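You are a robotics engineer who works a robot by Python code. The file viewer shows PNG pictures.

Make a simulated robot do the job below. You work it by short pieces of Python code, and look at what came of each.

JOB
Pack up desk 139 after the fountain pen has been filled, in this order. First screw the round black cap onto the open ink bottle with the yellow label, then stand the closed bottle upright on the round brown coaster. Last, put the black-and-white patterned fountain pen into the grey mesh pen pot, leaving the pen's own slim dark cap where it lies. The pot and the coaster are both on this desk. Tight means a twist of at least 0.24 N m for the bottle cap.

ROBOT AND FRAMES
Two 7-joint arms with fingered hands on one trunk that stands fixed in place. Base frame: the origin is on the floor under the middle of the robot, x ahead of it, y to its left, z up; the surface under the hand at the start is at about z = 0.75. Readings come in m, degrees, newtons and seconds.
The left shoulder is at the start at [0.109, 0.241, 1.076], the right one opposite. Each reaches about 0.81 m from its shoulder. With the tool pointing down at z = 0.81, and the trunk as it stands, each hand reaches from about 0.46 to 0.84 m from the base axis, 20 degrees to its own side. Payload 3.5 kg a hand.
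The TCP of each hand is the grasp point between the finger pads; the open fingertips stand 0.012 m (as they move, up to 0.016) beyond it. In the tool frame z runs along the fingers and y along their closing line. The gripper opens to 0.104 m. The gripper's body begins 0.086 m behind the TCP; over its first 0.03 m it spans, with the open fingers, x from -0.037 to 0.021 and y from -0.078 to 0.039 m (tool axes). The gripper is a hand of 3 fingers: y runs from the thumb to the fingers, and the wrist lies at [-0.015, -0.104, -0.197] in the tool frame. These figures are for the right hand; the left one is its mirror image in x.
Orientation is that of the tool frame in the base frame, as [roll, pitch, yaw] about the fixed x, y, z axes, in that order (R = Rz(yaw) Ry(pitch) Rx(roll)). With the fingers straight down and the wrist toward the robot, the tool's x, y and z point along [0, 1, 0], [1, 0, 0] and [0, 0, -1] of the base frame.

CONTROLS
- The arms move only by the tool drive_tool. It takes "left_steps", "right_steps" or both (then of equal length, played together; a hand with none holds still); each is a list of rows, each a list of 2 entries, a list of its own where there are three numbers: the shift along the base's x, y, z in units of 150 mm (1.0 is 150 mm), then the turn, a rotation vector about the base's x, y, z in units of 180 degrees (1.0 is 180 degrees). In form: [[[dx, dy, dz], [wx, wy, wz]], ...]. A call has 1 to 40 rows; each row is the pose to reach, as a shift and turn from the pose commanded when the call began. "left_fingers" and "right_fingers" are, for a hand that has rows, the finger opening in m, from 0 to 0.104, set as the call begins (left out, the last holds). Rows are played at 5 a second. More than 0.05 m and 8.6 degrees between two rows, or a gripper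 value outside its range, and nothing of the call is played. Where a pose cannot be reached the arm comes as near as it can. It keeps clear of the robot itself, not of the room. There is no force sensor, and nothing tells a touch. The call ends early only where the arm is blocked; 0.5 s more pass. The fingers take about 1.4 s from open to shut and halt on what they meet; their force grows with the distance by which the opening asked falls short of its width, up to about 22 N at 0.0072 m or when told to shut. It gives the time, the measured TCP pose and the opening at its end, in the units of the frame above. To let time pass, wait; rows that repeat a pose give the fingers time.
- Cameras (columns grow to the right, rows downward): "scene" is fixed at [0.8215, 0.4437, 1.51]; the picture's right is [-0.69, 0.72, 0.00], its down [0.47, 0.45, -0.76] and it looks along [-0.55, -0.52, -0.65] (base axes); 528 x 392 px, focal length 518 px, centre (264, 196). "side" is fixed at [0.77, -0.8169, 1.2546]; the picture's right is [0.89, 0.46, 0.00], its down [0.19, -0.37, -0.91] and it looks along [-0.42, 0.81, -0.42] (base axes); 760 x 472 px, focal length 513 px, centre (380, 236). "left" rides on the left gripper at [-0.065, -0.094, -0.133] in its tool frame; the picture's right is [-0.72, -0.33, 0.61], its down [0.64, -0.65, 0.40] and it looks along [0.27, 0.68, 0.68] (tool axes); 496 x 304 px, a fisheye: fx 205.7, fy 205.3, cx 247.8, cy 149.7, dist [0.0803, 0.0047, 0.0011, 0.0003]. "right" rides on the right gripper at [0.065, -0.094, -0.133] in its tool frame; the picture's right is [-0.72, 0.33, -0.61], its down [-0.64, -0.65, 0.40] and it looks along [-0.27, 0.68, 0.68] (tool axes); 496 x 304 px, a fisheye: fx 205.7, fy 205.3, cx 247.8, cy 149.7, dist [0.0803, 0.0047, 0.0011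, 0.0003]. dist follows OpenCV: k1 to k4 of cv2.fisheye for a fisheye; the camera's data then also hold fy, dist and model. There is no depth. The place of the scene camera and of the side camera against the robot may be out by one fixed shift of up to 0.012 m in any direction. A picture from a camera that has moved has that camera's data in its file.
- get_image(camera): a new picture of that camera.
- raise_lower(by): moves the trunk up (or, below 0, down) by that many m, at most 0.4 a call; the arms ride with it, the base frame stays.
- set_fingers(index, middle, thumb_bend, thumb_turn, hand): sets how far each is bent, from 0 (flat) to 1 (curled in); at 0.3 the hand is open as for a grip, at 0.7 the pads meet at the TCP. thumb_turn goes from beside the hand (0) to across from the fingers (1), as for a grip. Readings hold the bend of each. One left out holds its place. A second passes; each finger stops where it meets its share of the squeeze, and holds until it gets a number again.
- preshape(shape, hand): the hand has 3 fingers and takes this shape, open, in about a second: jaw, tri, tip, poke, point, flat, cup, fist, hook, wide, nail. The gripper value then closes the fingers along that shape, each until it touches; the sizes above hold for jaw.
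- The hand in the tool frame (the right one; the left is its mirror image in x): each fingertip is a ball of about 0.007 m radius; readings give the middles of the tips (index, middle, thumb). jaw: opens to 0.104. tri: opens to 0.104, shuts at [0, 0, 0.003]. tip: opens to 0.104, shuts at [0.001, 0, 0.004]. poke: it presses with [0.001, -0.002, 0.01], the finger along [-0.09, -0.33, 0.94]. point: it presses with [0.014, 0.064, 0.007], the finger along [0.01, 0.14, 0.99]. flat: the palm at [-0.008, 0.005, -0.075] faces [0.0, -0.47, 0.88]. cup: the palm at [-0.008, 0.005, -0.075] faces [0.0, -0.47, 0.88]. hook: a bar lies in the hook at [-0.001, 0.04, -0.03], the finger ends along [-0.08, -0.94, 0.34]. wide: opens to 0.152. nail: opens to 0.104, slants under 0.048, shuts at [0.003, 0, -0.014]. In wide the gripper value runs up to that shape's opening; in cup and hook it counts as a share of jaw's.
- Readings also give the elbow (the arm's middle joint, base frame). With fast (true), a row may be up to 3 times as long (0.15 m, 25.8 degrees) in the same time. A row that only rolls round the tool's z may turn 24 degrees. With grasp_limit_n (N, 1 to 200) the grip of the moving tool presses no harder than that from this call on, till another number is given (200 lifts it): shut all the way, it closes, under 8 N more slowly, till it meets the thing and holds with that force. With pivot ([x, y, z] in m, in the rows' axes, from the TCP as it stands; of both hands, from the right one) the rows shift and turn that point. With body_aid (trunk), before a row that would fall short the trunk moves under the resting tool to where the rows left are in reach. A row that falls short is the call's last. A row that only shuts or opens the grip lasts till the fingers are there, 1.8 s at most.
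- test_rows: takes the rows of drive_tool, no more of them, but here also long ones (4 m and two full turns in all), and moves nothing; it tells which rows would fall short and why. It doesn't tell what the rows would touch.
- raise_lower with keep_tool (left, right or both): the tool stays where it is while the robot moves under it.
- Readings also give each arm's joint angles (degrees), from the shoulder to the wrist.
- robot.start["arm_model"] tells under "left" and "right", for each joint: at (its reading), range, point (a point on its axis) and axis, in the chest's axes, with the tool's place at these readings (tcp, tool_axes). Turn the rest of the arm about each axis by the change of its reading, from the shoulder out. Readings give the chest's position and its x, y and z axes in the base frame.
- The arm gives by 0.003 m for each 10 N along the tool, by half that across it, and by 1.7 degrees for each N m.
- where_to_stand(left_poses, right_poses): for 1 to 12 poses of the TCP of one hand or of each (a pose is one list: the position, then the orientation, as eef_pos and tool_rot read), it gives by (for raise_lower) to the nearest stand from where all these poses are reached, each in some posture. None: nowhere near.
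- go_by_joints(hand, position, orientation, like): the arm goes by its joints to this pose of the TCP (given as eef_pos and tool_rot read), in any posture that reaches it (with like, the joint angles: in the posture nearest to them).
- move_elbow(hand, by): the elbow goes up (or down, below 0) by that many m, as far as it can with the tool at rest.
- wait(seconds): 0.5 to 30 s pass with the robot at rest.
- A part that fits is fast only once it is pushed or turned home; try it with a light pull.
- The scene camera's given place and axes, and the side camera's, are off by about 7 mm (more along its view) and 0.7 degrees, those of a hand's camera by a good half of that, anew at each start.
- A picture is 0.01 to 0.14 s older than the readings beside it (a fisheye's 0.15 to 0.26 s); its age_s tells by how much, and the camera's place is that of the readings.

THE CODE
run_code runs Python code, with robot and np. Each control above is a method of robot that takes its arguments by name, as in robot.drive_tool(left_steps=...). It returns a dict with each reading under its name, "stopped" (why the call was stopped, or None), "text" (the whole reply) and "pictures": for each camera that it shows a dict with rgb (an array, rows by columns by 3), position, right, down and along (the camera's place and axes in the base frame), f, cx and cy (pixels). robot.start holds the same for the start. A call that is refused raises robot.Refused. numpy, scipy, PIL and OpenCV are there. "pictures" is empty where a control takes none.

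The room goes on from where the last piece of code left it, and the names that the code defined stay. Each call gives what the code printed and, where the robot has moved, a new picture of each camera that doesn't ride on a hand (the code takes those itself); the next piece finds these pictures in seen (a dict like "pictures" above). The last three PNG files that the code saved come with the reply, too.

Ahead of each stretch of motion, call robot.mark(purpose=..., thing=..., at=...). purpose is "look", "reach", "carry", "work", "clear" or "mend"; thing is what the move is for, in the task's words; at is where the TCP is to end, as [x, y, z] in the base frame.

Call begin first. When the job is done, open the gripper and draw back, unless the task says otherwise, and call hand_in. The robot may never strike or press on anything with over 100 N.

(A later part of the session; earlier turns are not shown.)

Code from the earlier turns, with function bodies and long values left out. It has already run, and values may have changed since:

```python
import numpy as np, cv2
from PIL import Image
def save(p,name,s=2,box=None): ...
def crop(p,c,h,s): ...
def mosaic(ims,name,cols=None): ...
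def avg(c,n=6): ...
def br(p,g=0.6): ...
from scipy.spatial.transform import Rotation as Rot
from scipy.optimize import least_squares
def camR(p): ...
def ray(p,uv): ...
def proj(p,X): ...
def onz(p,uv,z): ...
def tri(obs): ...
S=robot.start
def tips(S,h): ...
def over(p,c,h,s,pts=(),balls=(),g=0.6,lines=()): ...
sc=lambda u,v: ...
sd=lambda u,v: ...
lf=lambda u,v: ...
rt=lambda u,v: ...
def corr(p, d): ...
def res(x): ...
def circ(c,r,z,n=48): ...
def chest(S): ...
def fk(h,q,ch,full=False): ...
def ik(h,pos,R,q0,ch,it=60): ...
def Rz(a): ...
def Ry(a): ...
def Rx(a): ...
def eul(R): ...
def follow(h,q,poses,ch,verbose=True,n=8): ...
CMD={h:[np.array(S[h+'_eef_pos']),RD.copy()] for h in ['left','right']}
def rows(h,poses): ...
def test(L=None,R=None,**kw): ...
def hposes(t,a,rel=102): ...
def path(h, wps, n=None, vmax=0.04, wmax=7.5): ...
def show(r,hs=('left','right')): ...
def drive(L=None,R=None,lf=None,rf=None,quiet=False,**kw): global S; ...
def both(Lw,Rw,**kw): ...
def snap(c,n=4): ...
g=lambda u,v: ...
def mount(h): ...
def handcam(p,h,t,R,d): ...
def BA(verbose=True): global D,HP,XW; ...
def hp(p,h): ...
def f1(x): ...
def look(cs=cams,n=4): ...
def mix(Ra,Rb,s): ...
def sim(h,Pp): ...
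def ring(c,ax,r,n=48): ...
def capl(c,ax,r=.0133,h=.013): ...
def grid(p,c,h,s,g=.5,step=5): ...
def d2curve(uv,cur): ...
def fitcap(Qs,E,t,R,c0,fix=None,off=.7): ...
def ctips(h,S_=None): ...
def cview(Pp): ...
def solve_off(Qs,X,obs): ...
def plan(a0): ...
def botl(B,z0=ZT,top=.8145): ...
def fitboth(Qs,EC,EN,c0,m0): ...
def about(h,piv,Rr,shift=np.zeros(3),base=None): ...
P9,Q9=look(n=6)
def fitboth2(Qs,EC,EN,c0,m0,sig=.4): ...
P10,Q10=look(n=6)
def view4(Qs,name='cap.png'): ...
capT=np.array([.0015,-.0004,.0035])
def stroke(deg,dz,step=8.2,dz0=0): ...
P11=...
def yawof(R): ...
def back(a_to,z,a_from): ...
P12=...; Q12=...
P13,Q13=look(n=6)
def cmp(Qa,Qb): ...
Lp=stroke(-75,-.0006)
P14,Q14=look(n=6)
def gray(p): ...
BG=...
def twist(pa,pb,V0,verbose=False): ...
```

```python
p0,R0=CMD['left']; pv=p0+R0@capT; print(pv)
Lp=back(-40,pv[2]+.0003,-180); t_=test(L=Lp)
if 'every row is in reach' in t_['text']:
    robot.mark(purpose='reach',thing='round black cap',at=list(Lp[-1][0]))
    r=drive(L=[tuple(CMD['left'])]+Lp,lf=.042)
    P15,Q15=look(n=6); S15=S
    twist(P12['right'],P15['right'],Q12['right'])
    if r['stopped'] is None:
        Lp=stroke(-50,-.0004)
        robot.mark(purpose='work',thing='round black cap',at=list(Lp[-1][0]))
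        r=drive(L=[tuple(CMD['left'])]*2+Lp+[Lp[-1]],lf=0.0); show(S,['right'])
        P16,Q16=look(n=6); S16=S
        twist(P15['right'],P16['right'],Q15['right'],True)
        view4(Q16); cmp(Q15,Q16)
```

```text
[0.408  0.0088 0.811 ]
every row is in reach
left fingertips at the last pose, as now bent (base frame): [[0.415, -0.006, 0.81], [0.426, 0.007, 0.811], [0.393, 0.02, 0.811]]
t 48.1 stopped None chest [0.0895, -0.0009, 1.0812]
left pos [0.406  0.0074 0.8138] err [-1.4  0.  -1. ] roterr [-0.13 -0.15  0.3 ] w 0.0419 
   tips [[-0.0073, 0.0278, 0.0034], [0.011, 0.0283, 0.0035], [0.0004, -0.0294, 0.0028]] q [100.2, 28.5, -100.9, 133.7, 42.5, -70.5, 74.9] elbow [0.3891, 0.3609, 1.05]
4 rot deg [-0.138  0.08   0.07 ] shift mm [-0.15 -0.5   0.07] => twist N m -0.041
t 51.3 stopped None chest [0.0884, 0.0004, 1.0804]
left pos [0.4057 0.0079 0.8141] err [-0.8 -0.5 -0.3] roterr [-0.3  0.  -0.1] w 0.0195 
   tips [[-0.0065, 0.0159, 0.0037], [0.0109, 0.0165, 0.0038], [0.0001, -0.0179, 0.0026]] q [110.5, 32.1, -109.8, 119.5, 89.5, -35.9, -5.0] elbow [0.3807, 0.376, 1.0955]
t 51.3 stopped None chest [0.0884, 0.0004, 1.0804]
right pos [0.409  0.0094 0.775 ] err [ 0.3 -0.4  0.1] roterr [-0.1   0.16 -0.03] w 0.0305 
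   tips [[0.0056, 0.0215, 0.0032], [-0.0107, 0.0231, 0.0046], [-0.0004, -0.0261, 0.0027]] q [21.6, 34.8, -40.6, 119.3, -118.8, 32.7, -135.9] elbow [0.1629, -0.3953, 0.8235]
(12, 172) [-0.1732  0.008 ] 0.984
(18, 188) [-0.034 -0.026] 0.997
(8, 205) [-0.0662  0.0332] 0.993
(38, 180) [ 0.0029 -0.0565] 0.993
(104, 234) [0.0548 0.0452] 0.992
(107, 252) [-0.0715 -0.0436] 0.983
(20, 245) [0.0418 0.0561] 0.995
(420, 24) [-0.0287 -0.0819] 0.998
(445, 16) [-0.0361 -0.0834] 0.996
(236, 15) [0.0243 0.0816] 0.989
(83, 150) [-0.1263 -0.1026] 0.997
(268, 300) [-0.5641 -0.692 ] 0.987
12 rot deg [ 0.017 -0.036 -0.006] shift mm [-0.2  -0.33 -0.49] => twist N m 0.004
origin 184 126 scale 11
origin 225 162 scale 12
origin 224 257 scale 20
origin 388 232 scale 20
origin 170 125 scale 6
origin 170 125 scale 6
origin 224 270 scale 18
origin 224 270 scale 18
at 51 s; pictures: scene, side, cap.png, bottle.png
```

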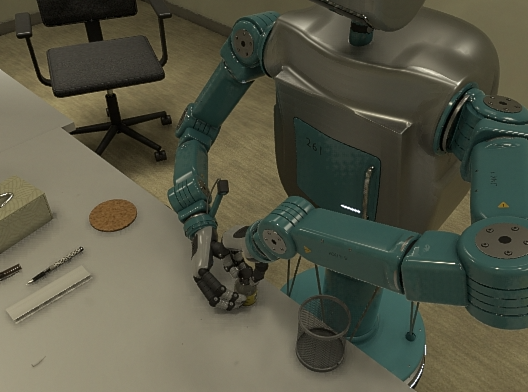

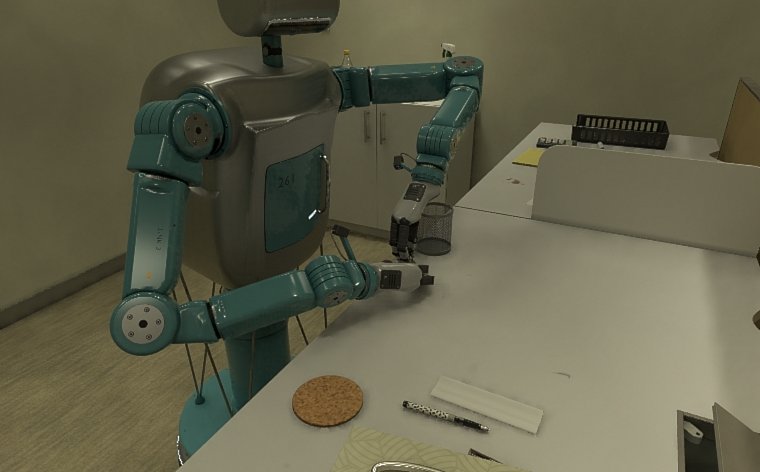

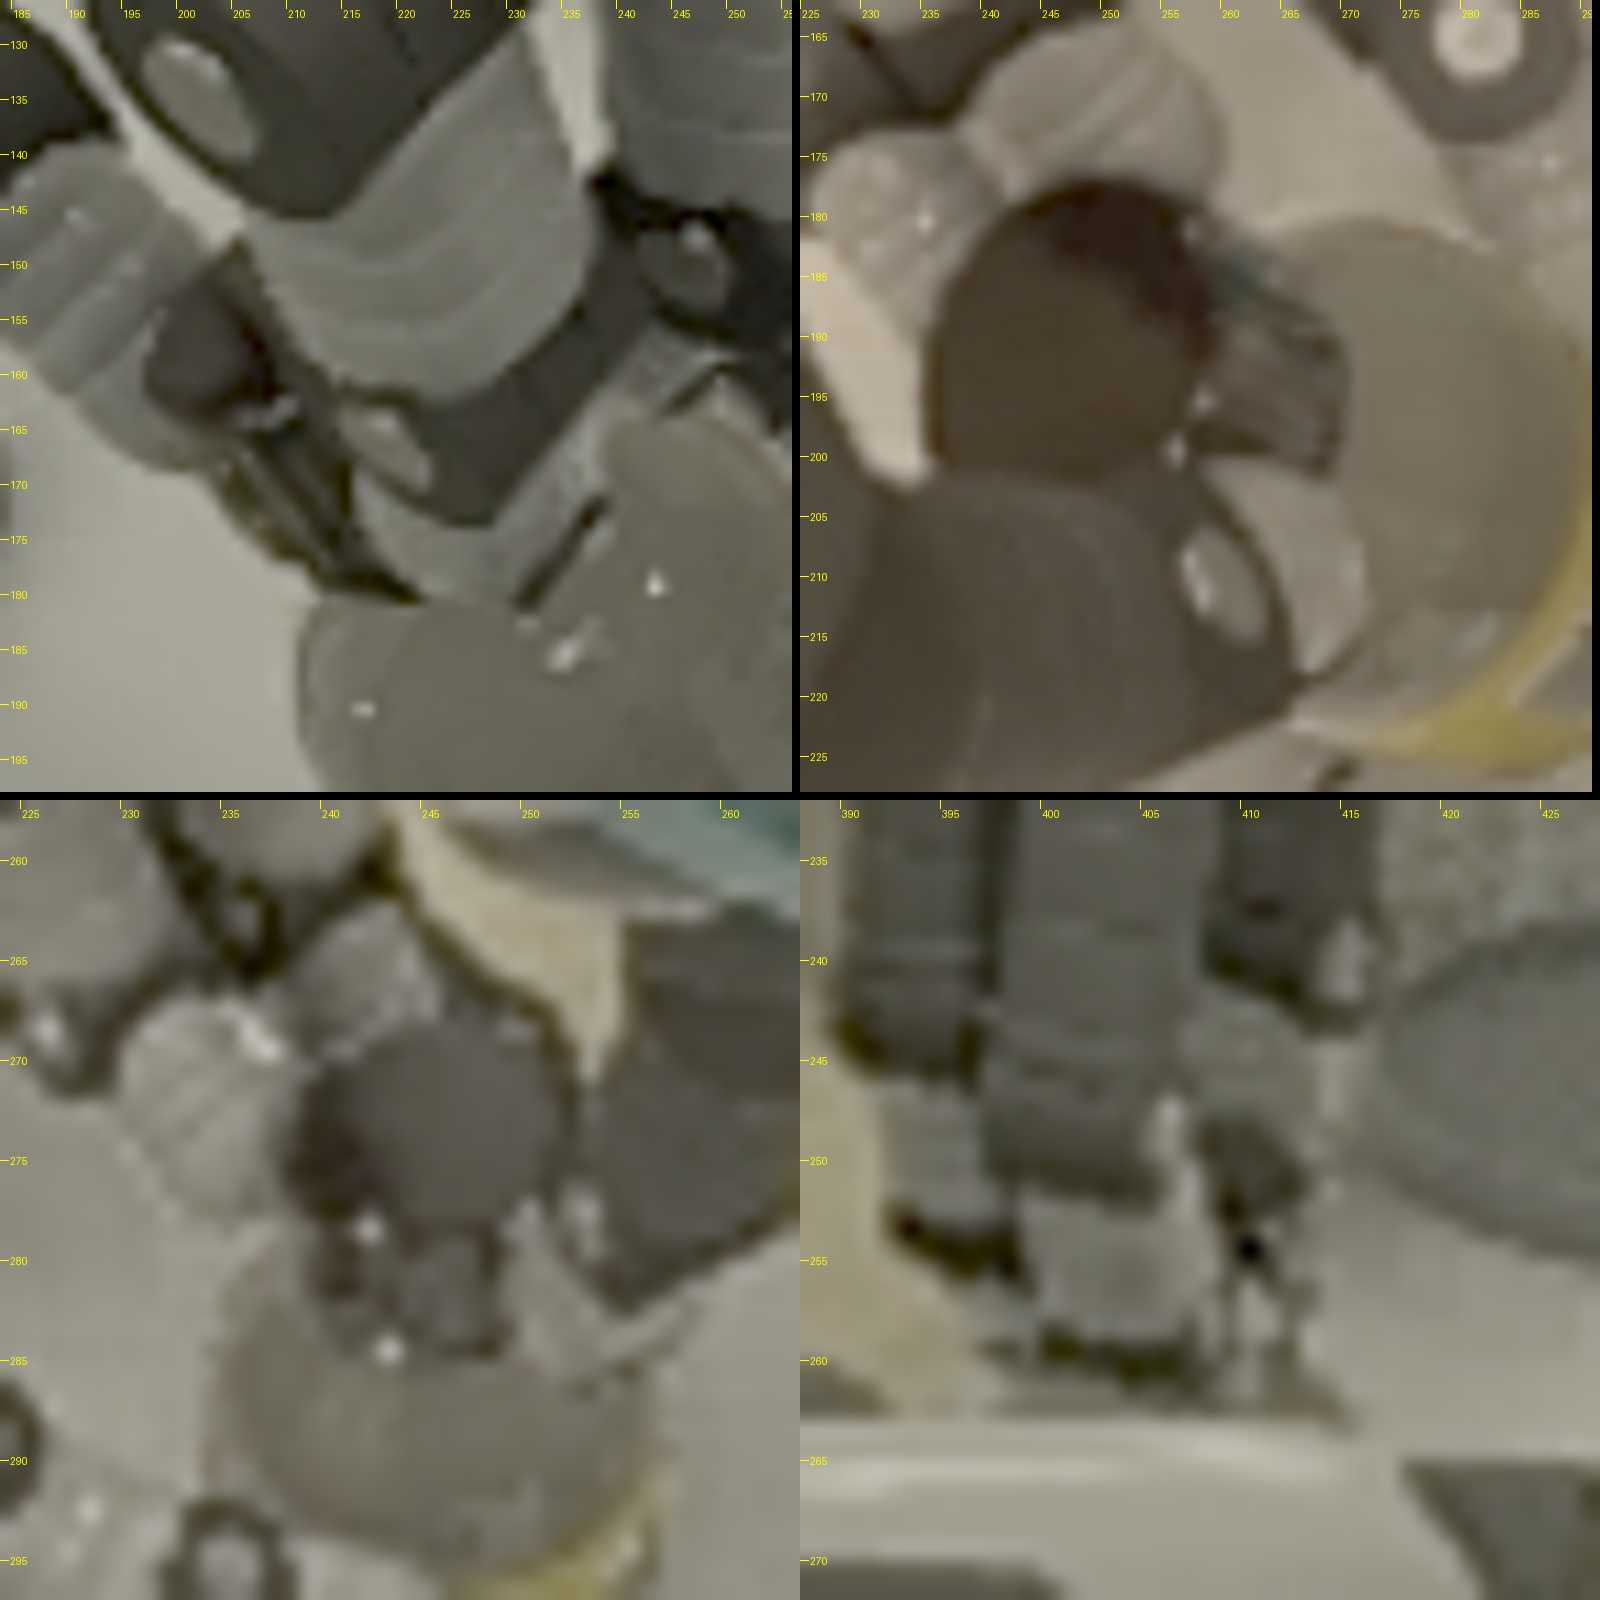

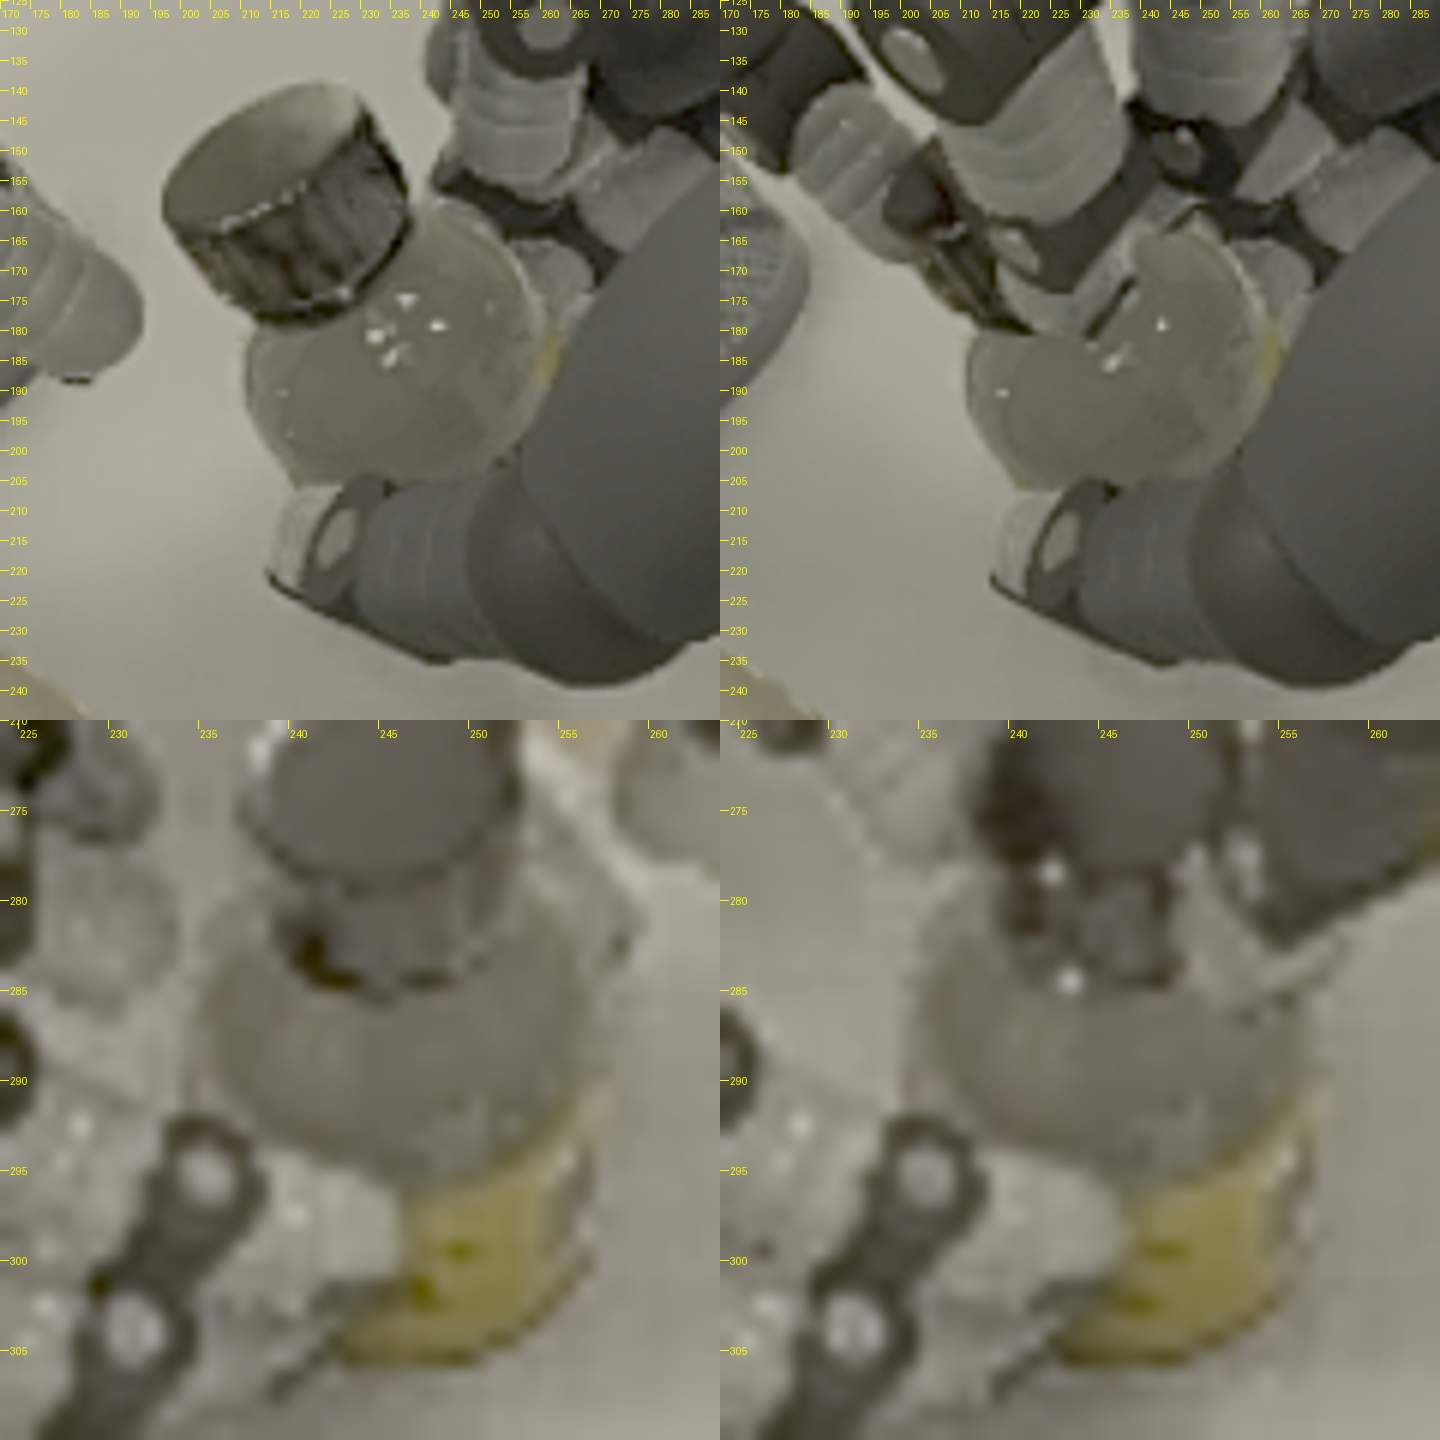

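```python
Lp=stroke(-45,-.0004)
robot.mark(purpose='work',thing='round black cap',at=list(Lp[-1][0]))
r=drive(L=Lp+[Lp[-1]]); show(S,['right'])
P17,Q17=look(n=6); S17=S
twist(P15['right'],P17['right'],Q15['right'],True)
view4(Q17); cmp(Q15,Q17)
```

```text
t 53.1 stopped None chest [0.0888, -0.0, 1.0824]
left pos [0.4071 0.0099 0.814 ] err [0.4 0.3 0. ] roterr [-0.07  0.21  0.2 ] w 0.0189 
   tips [[-0.0065, 0.0159, 0.0037], [0.0104, 0.015, 0.0027], [-0.0033, -0.0171, 0.0038]] q [101.2, 23.3, -98.2, 98.5, 120.8, -64.6, -69.8] elbow [0.3984, 0.3307, 1.0583]
t 53.1 stopped None chest [0.0888, -0.0, 1.0824]
right pos [0.4091 0.0114 0.7752] err [0.4 1.6 0.3] roterr [ 0.01  0.14 -0.22] w 0.0304 
   tips [[0.0056, 0.0215, 0.0032], [-0.0107, 0.0231, 0.0046], [0.0006, -0.0266, 0.0023]] q [21.4, 34.7, -40.6, 119.2, -119.2, 32.5, -135.8] elbow [0.1613, -0.3973, 0.8216]
(104, 234) [-0.0474  0.6185] 0.993
(420, 24) [-0.5111 -0.4432] 0.989
(150, 198) [ 0.6242 -0.0647] 0.972
3 rot deg [ 0.059  0.069 -0.193] shift mm [-0.92  0.79 -0.07] => twist N m 0.114
origin 184 126 scale 11
origin 225 162 scale 12
origin 224 257 scale 20
origin 388 232 scale 20
origin 170 125 scale 6
origin 170 125 scale 6
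origin 224 270 scale 18
origin 224 270 scale 18
at 53 s; pictures: scene, side, cap.png, bottle.png
```

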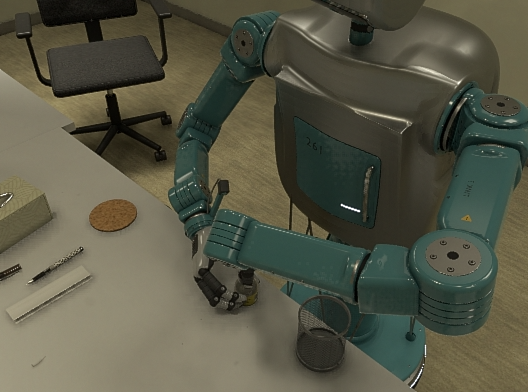

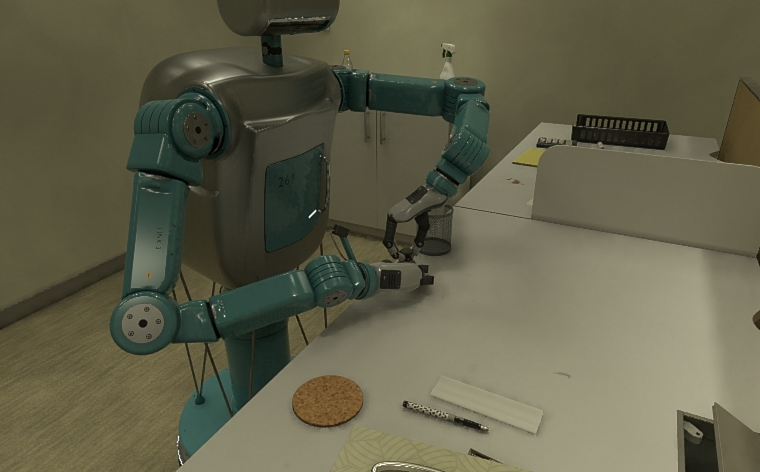

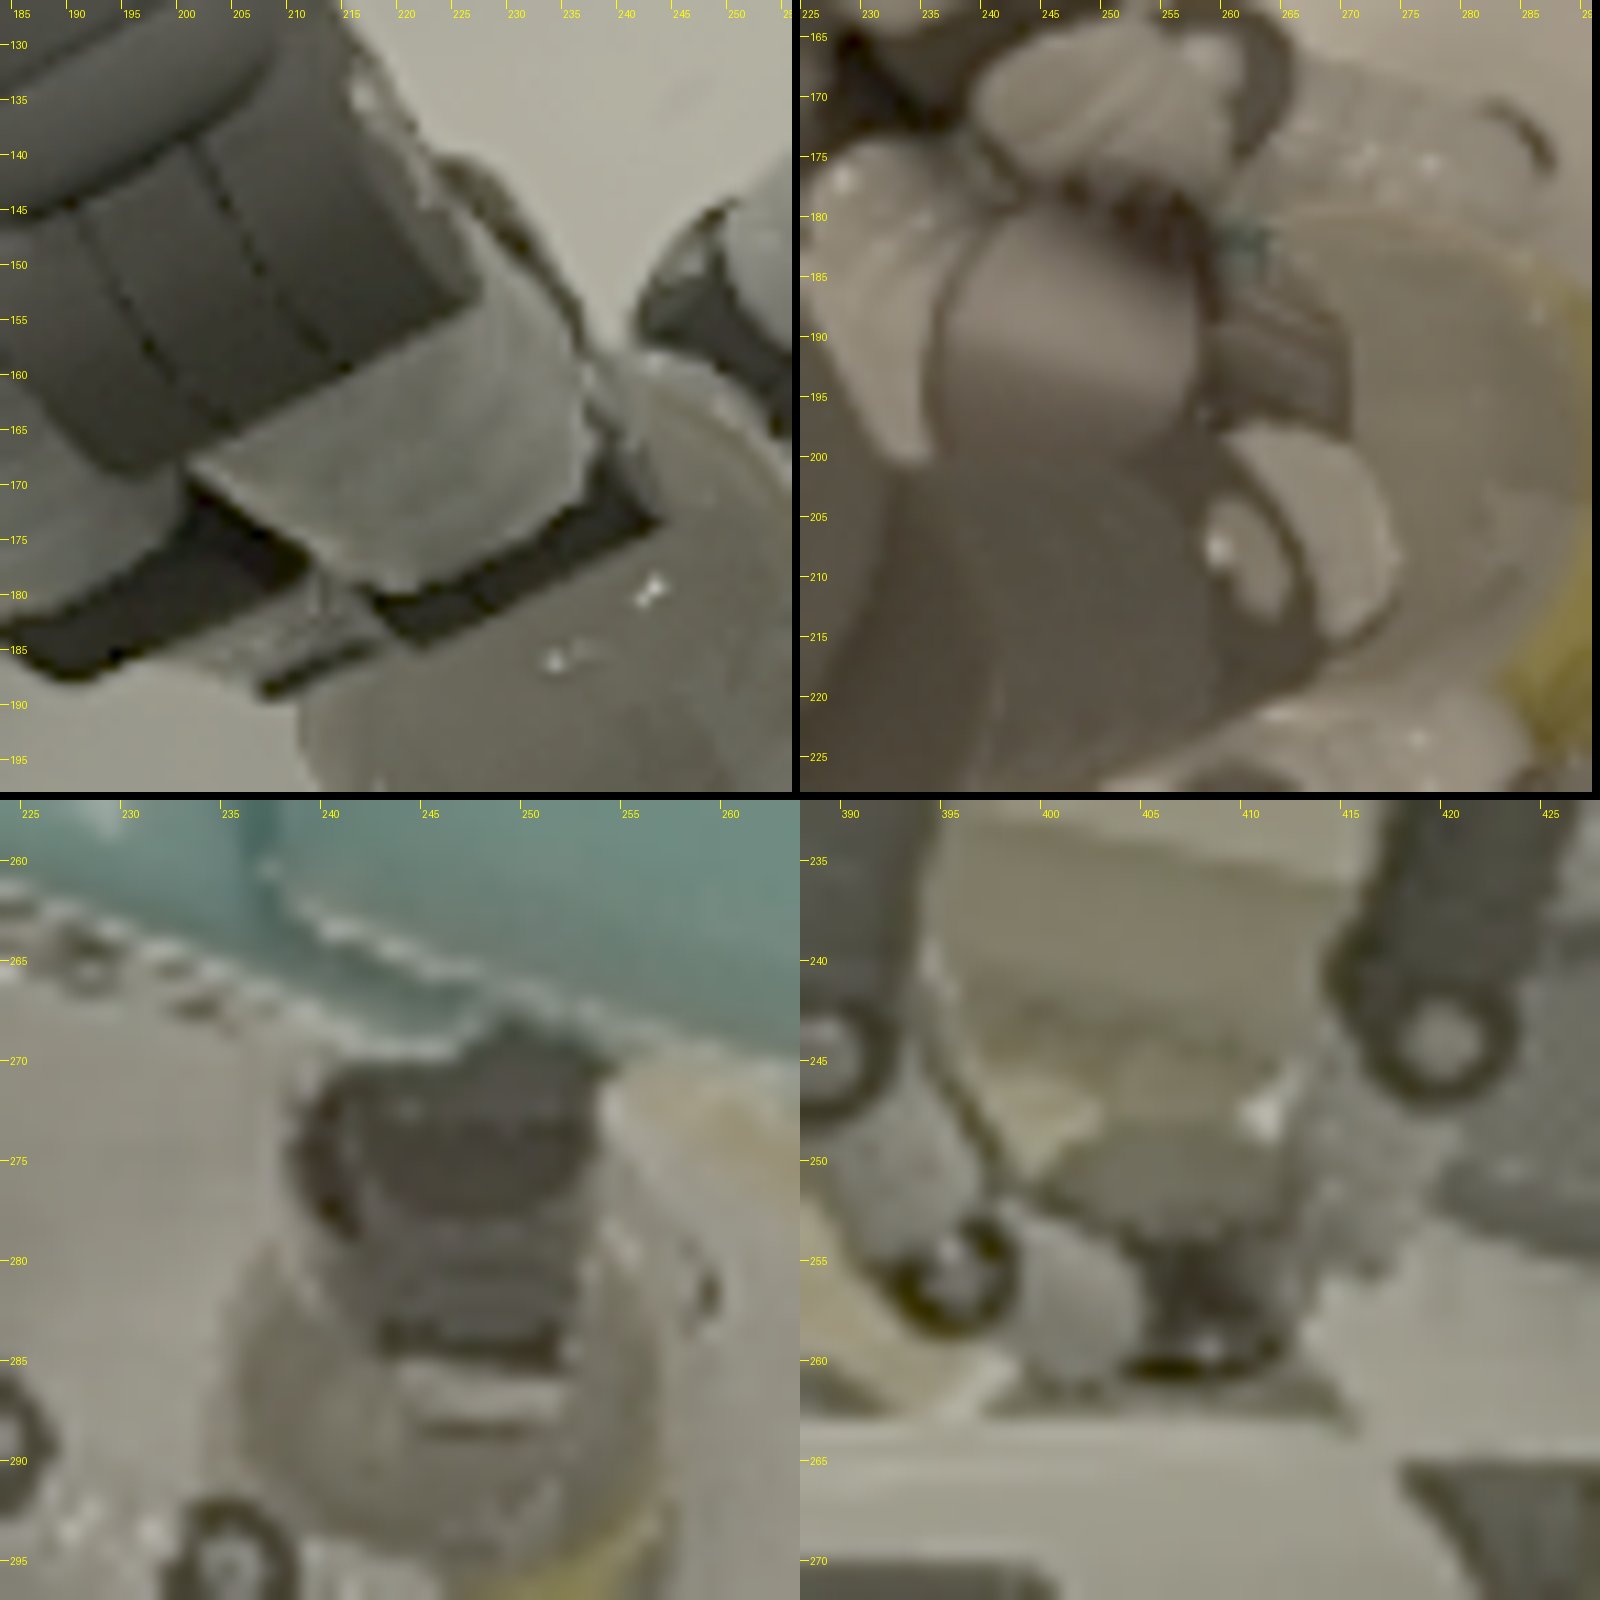

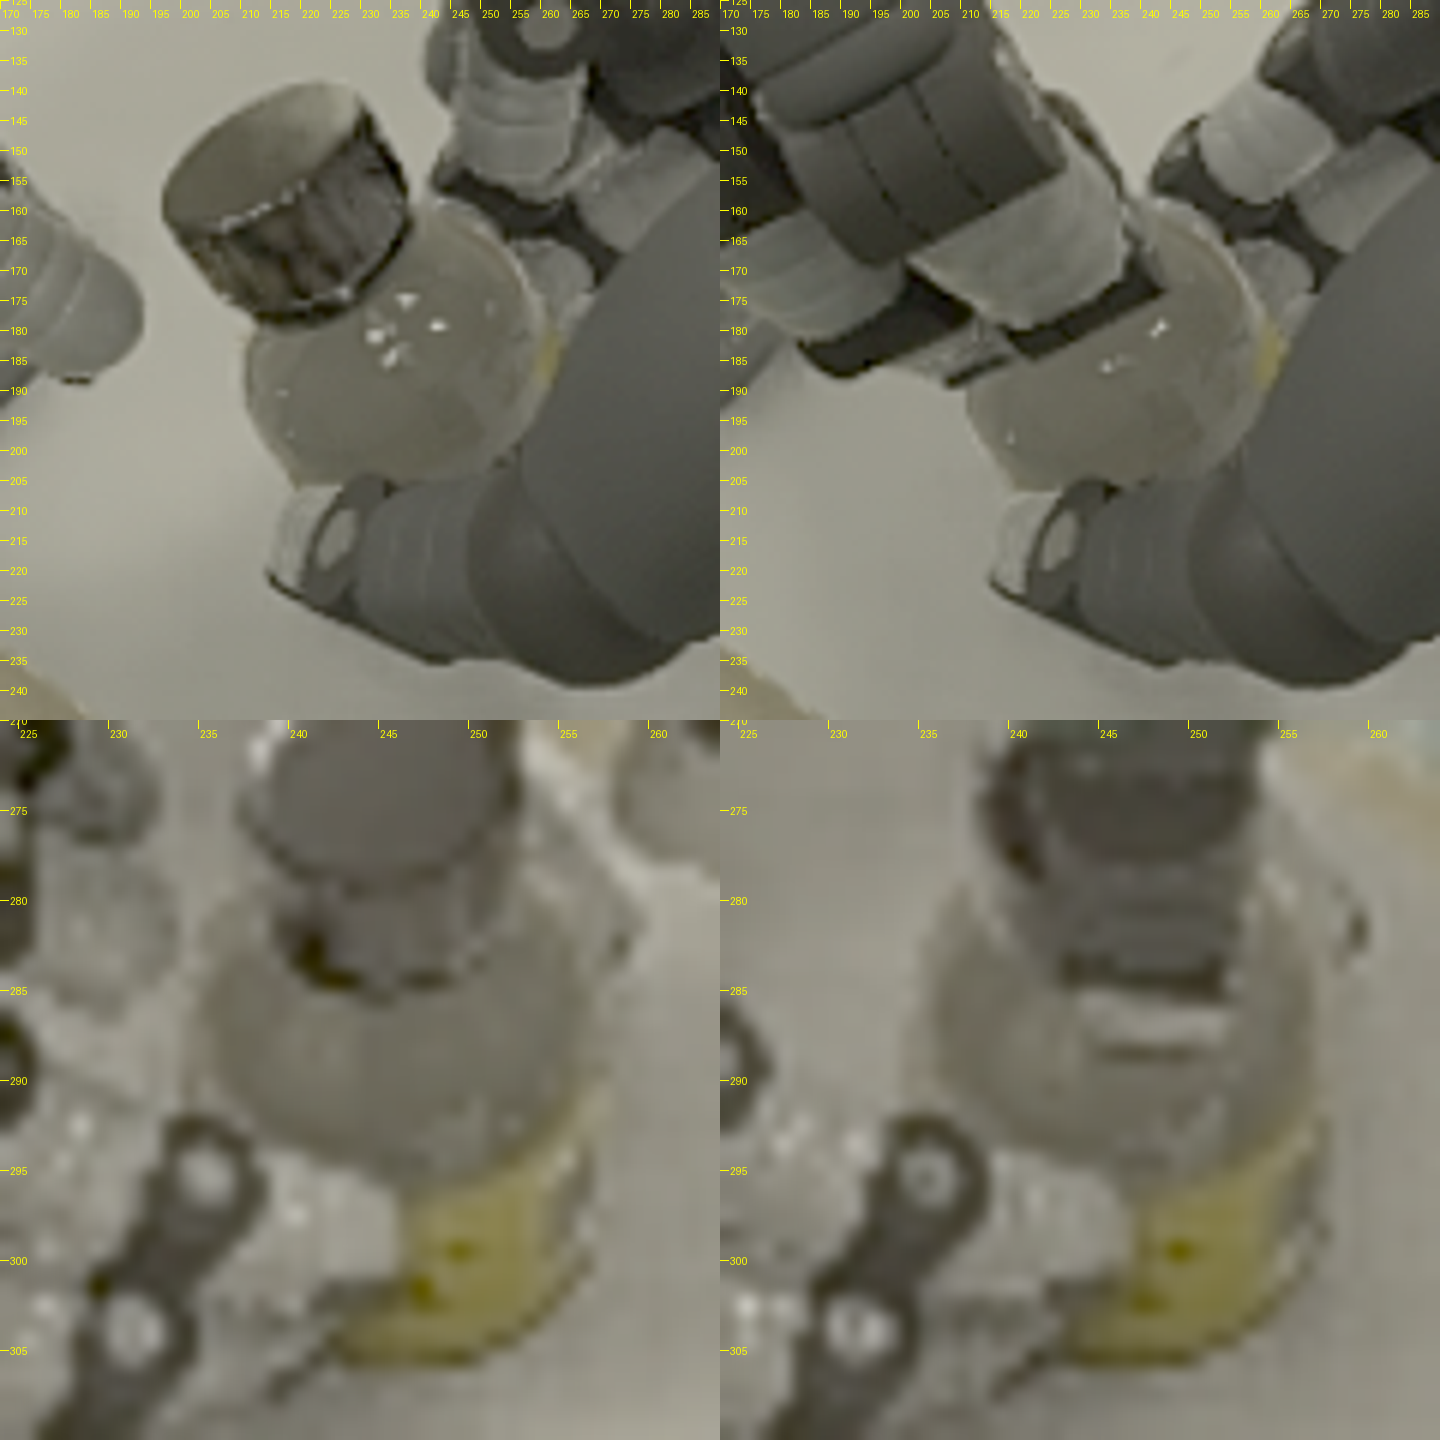

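```python
from scipy.ndimage import map_coordinates, gaussian_filter
def twist(pa,pb,V0,verbose=False,BGs=None,tcp=None):
    ga,gb=gaussian_filter(gray(pa),.9),gaussian_filter(gray(pb),.9); out=[]
    for (u,v),dep in (BGs or BG):
        w=8; yy,xx=np.mgrid[max(v-w,2):min(v+w,300),max(u-w,4):u+w].astype(float)
        A=map_coordinates(ga,[yy,xx],order=3).ravel()
        def f(x):
            Bv=map_coordinates(gb,[yy+x[1],xx+x[0]],order=3).ravel()
            return (Bv-Bv.mean())*x[2]-(A-A.mean())
        s=least_squares(f,[0,0,1.],diff_step=None,x_scale=[1,1,.1]); rms=np.sqrt(np.mean(s.fun**2))
        if rms<.2*A.std():
            Hs=s.jac[:,:2].T@s.jac[:,:2]/(rms**2*10); ev,U=np.linalg.eigh(Hs); Wt=U@np.diag(1/np.sqrt(.05**2+1/ev))@U.T
            o,d=ray(V0,(u,v)); out.append((o+d*dep,np.array([u,v])+s.x[:2],Wt))
            if verbose: print((u,v),s.x[:2].round(2),round(rms/A.std(),2))
    tcp=CMD['right'][0] if tcp is None else tcp
    def f(x):
        Rr=Rot.from_rotvec(x[:3]).as_matrix(); q=dict(V0); q['position']=tcp+x[3:]+Rr@(V0['position']-tcp); q['right'],q['down'],q['along']=(Rr@camR(V0)).T
        return np.r_[np.concatenate([Wt@(proj(q,X)[0]-uv) for X,uv,Wt in out]),x[3:]/.0015]
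    s=least_squares(f,np.zeros(6),x_scale=.001,loss='soft_l1'); sd=np.sqrt(np.diag(np.linalg.inv(s.jac.T@s.jac)))
    print(len(out),'rot deg',np.degrees(s.x[:3]).round(3),'shift mm',(s.x[3:]*1000).round(2),'=> twist N m',round(-np.degrees(s.x[2])/1.7,3),'+-',round(np.degrees(sd[2])/1.7,3))
    return s.x
for nm,p in [('10',P10),('11',P11),('12',P12),('13',P13),('14',P14),('16',P16),('17',P17)]:
    print(nm,end=' '); twist(P15['right'],p['right'],Q15['right'],nm=='17')
```

```text
10 code44:13: RuntimeWarning: divide by zero encountered in divide
  Hs=s.jac[:,:2].T@s.jac[:,:2]/(rms**2*10); ev,U=np.linalg.eigh(Hs); Wt=U@np.diag(1/np.sqrt(.05**2+1/ev))@U.T
11 rot deg [ 0.108 -0.365  0.079] shift mm [-0.  0.  0.] => twist N m -0.046 +- 0.073
11 code44:20: RuntimeWarning: invalid value encountered in sqrt
  s=least_squares(f,np.zeros(6),x_scale=.001,loss='soft_l1'); sd=np.sqrt(np.diag(np.linalg.inv(s.jac.T@s.jac)))
12 rot deg [ 0.049  0.019 -0.042] shift mm [-0. -0. -0.] => twist N m 0.025 +- nan
12 10 rot deg [-0.002 -0.004 -0.   ] shift mm [-0.  0. -0.] => twist N m 0.0 +- nan
13 Traceback (most recent call last):
  File "code44", line 24, in <module>
    print(nm,end=' '); twist(P15['right'],p['right'],Q15['right'],nm=='17')
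                       ~~~~~^^^^^^^^^^^^^^^^^^^^^^^^^^^^^^^^^^^^^^^^^^^^^^^
  File "code44", line 20, in twist
    s=least_squares(f,np.zeros(6),x_scale=.001,loss='soft_l1'); sd=np.sqrt(np.diag(np.linalg.inv(s.jac.T@s.jac)))
                                                                                   ~~~~~~~~~~~~~^^^^^^^^^^^^^^^
numpy.linalg.LinAlgError: Singular matrix
at 53 s; pictures: none, as the robot has not moved
```

```python
def gray(p): return p['rgb'].astype(np.float64)@np.array([.3,.59,.11])
for nm,p in [('10',P10),('11',P11),('12',P12),('13',P13),('14',P14),('16',P16),('17',P17)]:
    print(nm,end=' '); twist(P15['right'],p['right'],Q15['right'],nm=='17')
```

```text
10 16 rot deg [ 0.108 -0.048 -0.012] shift mm [-0.02 -0.09  0.53] => twist N m 0.007 +- 0.004
11 13 rot deg [ 0.044 -0.025 -0.047] shift mm [ 0.09 -0.25  0.56] => twist N m 0.027 +- 0.005
12 16 rot deg [ 0.088 -0.001 -0.011] shift mm [0.16 0.04 0.47] => twist N m 0.006 +- 0.004
13 15 rot deg [ 0.065  0.03  -0.062] shift mm [ 0.19 -0.05  0.61] => twist N m 0.037 +- 0.004
14 13 rot deg [-0.006  0.129 -0.035] shift mm [-0.07 -0.05 -0.48] => twist N m 0.021 +- 0.005
16 14 rot deg [-0.004  0.002 -0.014] shift mm [-0.18  0.   -0.16] => twist N m 0.008 +- 0.004
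17 (12, 172) [-0.42  0.56] 0.09
(18, 188) [-0.32  0.52] 0.08
(8, 205) [-0.42  0.75] 0.12
(38, 180) [-0.34  0.52] 0.08
(104, 234) [-0.11  0.54] 0.1
(107, 252) [-0.38  0.45] 0.16
(72, 287) [-0.11  0.67] 0.15
(20, 245) [0.35 0.85] 0.18
(420, 24) [-0.54 -0.29] 0.04
(445, 16) [ 1.02 -0.47] 0.1
(236, 15) [-0.26  0.46] 0.07
(83, 150) [-0.37  0.36] 0.04
(128, 203) [-0.16  0.3 ] 0.09
(425, 54) [-0.39 -0.38] 0.06
(268, 300) [ 0.93 -0.22] 0.14
15 rot deg [ 0.019  0.052 -0.149] shift mm [-0.25  0.31 -0.16] => twist N m 0.088 +- 0.004
at 53 s; pictures: none, as the robot has not moved
```

```python
Lp=stroke(-20,-.0001,step=6)
robot.mark(purpose='work',thing='round black cap',at=list(Lp[-1][0]))
r=drive(L=Lp+[Lp[-1]]); show(S,['right'])
P18,Q18=look(n=6); S18=S
twist(P15['right'],P18['right'],Q15['right'],True)
view4(Q18); cmp(Q15,Q18)
```

```text
t 54.6 stopped None chest [0.0886, 0.0001, 1.0827]
left pos [0.407  0.0117 0.8142] err [-0.   1.7  0.3] roterr [-0.09  0.18  0.6 ] w 0.0186 
   tips [[-0.0065, 0.0159, 0.0037], [0.0104, 0.015, 0.0027], [-0.0046, -0.0165, 0.0034]] q [100.4, 16.6, -97.1, 90.0, 123.8, -77.8, -87.6] elbow [0.4027, 0.2986, 1.0505]
t 54.6 stopped None chest [0.0886, 0.0001, 1.0827]
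right pos [0.4094 0.0115 0.775 ] err [0.7 1.7 0.1] roterr [-0.08  0.08 -0.51] w 0.0302 
   tips [[0.0056, 0.0215, 0.0032], [-0.0112, 0.0222, 0.0033], [0.0011, -0.0269, 0.0035]] q [21.2, 34.6, -40.5, 119.1, -119.5, 32.4, -135.6] elbow [0.16, -0.3961, 0.8232]
(12, 172) [-1.26  1.31] 0.09
(18, 188) [-1.18  1.36] 0.06
(8, 205) [-1.19  1.53] 0.11
(38, 180) [-1.1   1.25] 0.09
(104, 234) [-0.81  1.16] 0.1
(107, 252) [-0.95  1.35] 0.17
(72, 287) [-0.71  1.72] 0.11
(420, 24) [-1.34  0.01] 0.05
(445, 16) [ 0.02 -0.25] 0.07
(236, 15) [-0.85  0.86] 0.07
(83, 150) [-1.08  1.04] 0.03
(425, 54) [-1.01 -0.32] 0.12
(268, 300) [1.28 0.01] 0.2
(150, 198) [-0.12  0.58] 0.16
14 rot deg [ 0.035 -0.02  -0.401] shift mm [-0.05  0.76 -0.28] => twist N m 0.236 +- 0.005
origin 184 126 scale 11
origin 225 162 scale 12
origin 224 257 scale 20
origin 388 232 scale 20
origin 170 125 scale 6
origin 170 125 scale 6
origin 224 270 scale 18
origin 224 270 scale 18
at 55 s; pictures: scene, side, cap.png, bottle.png
```

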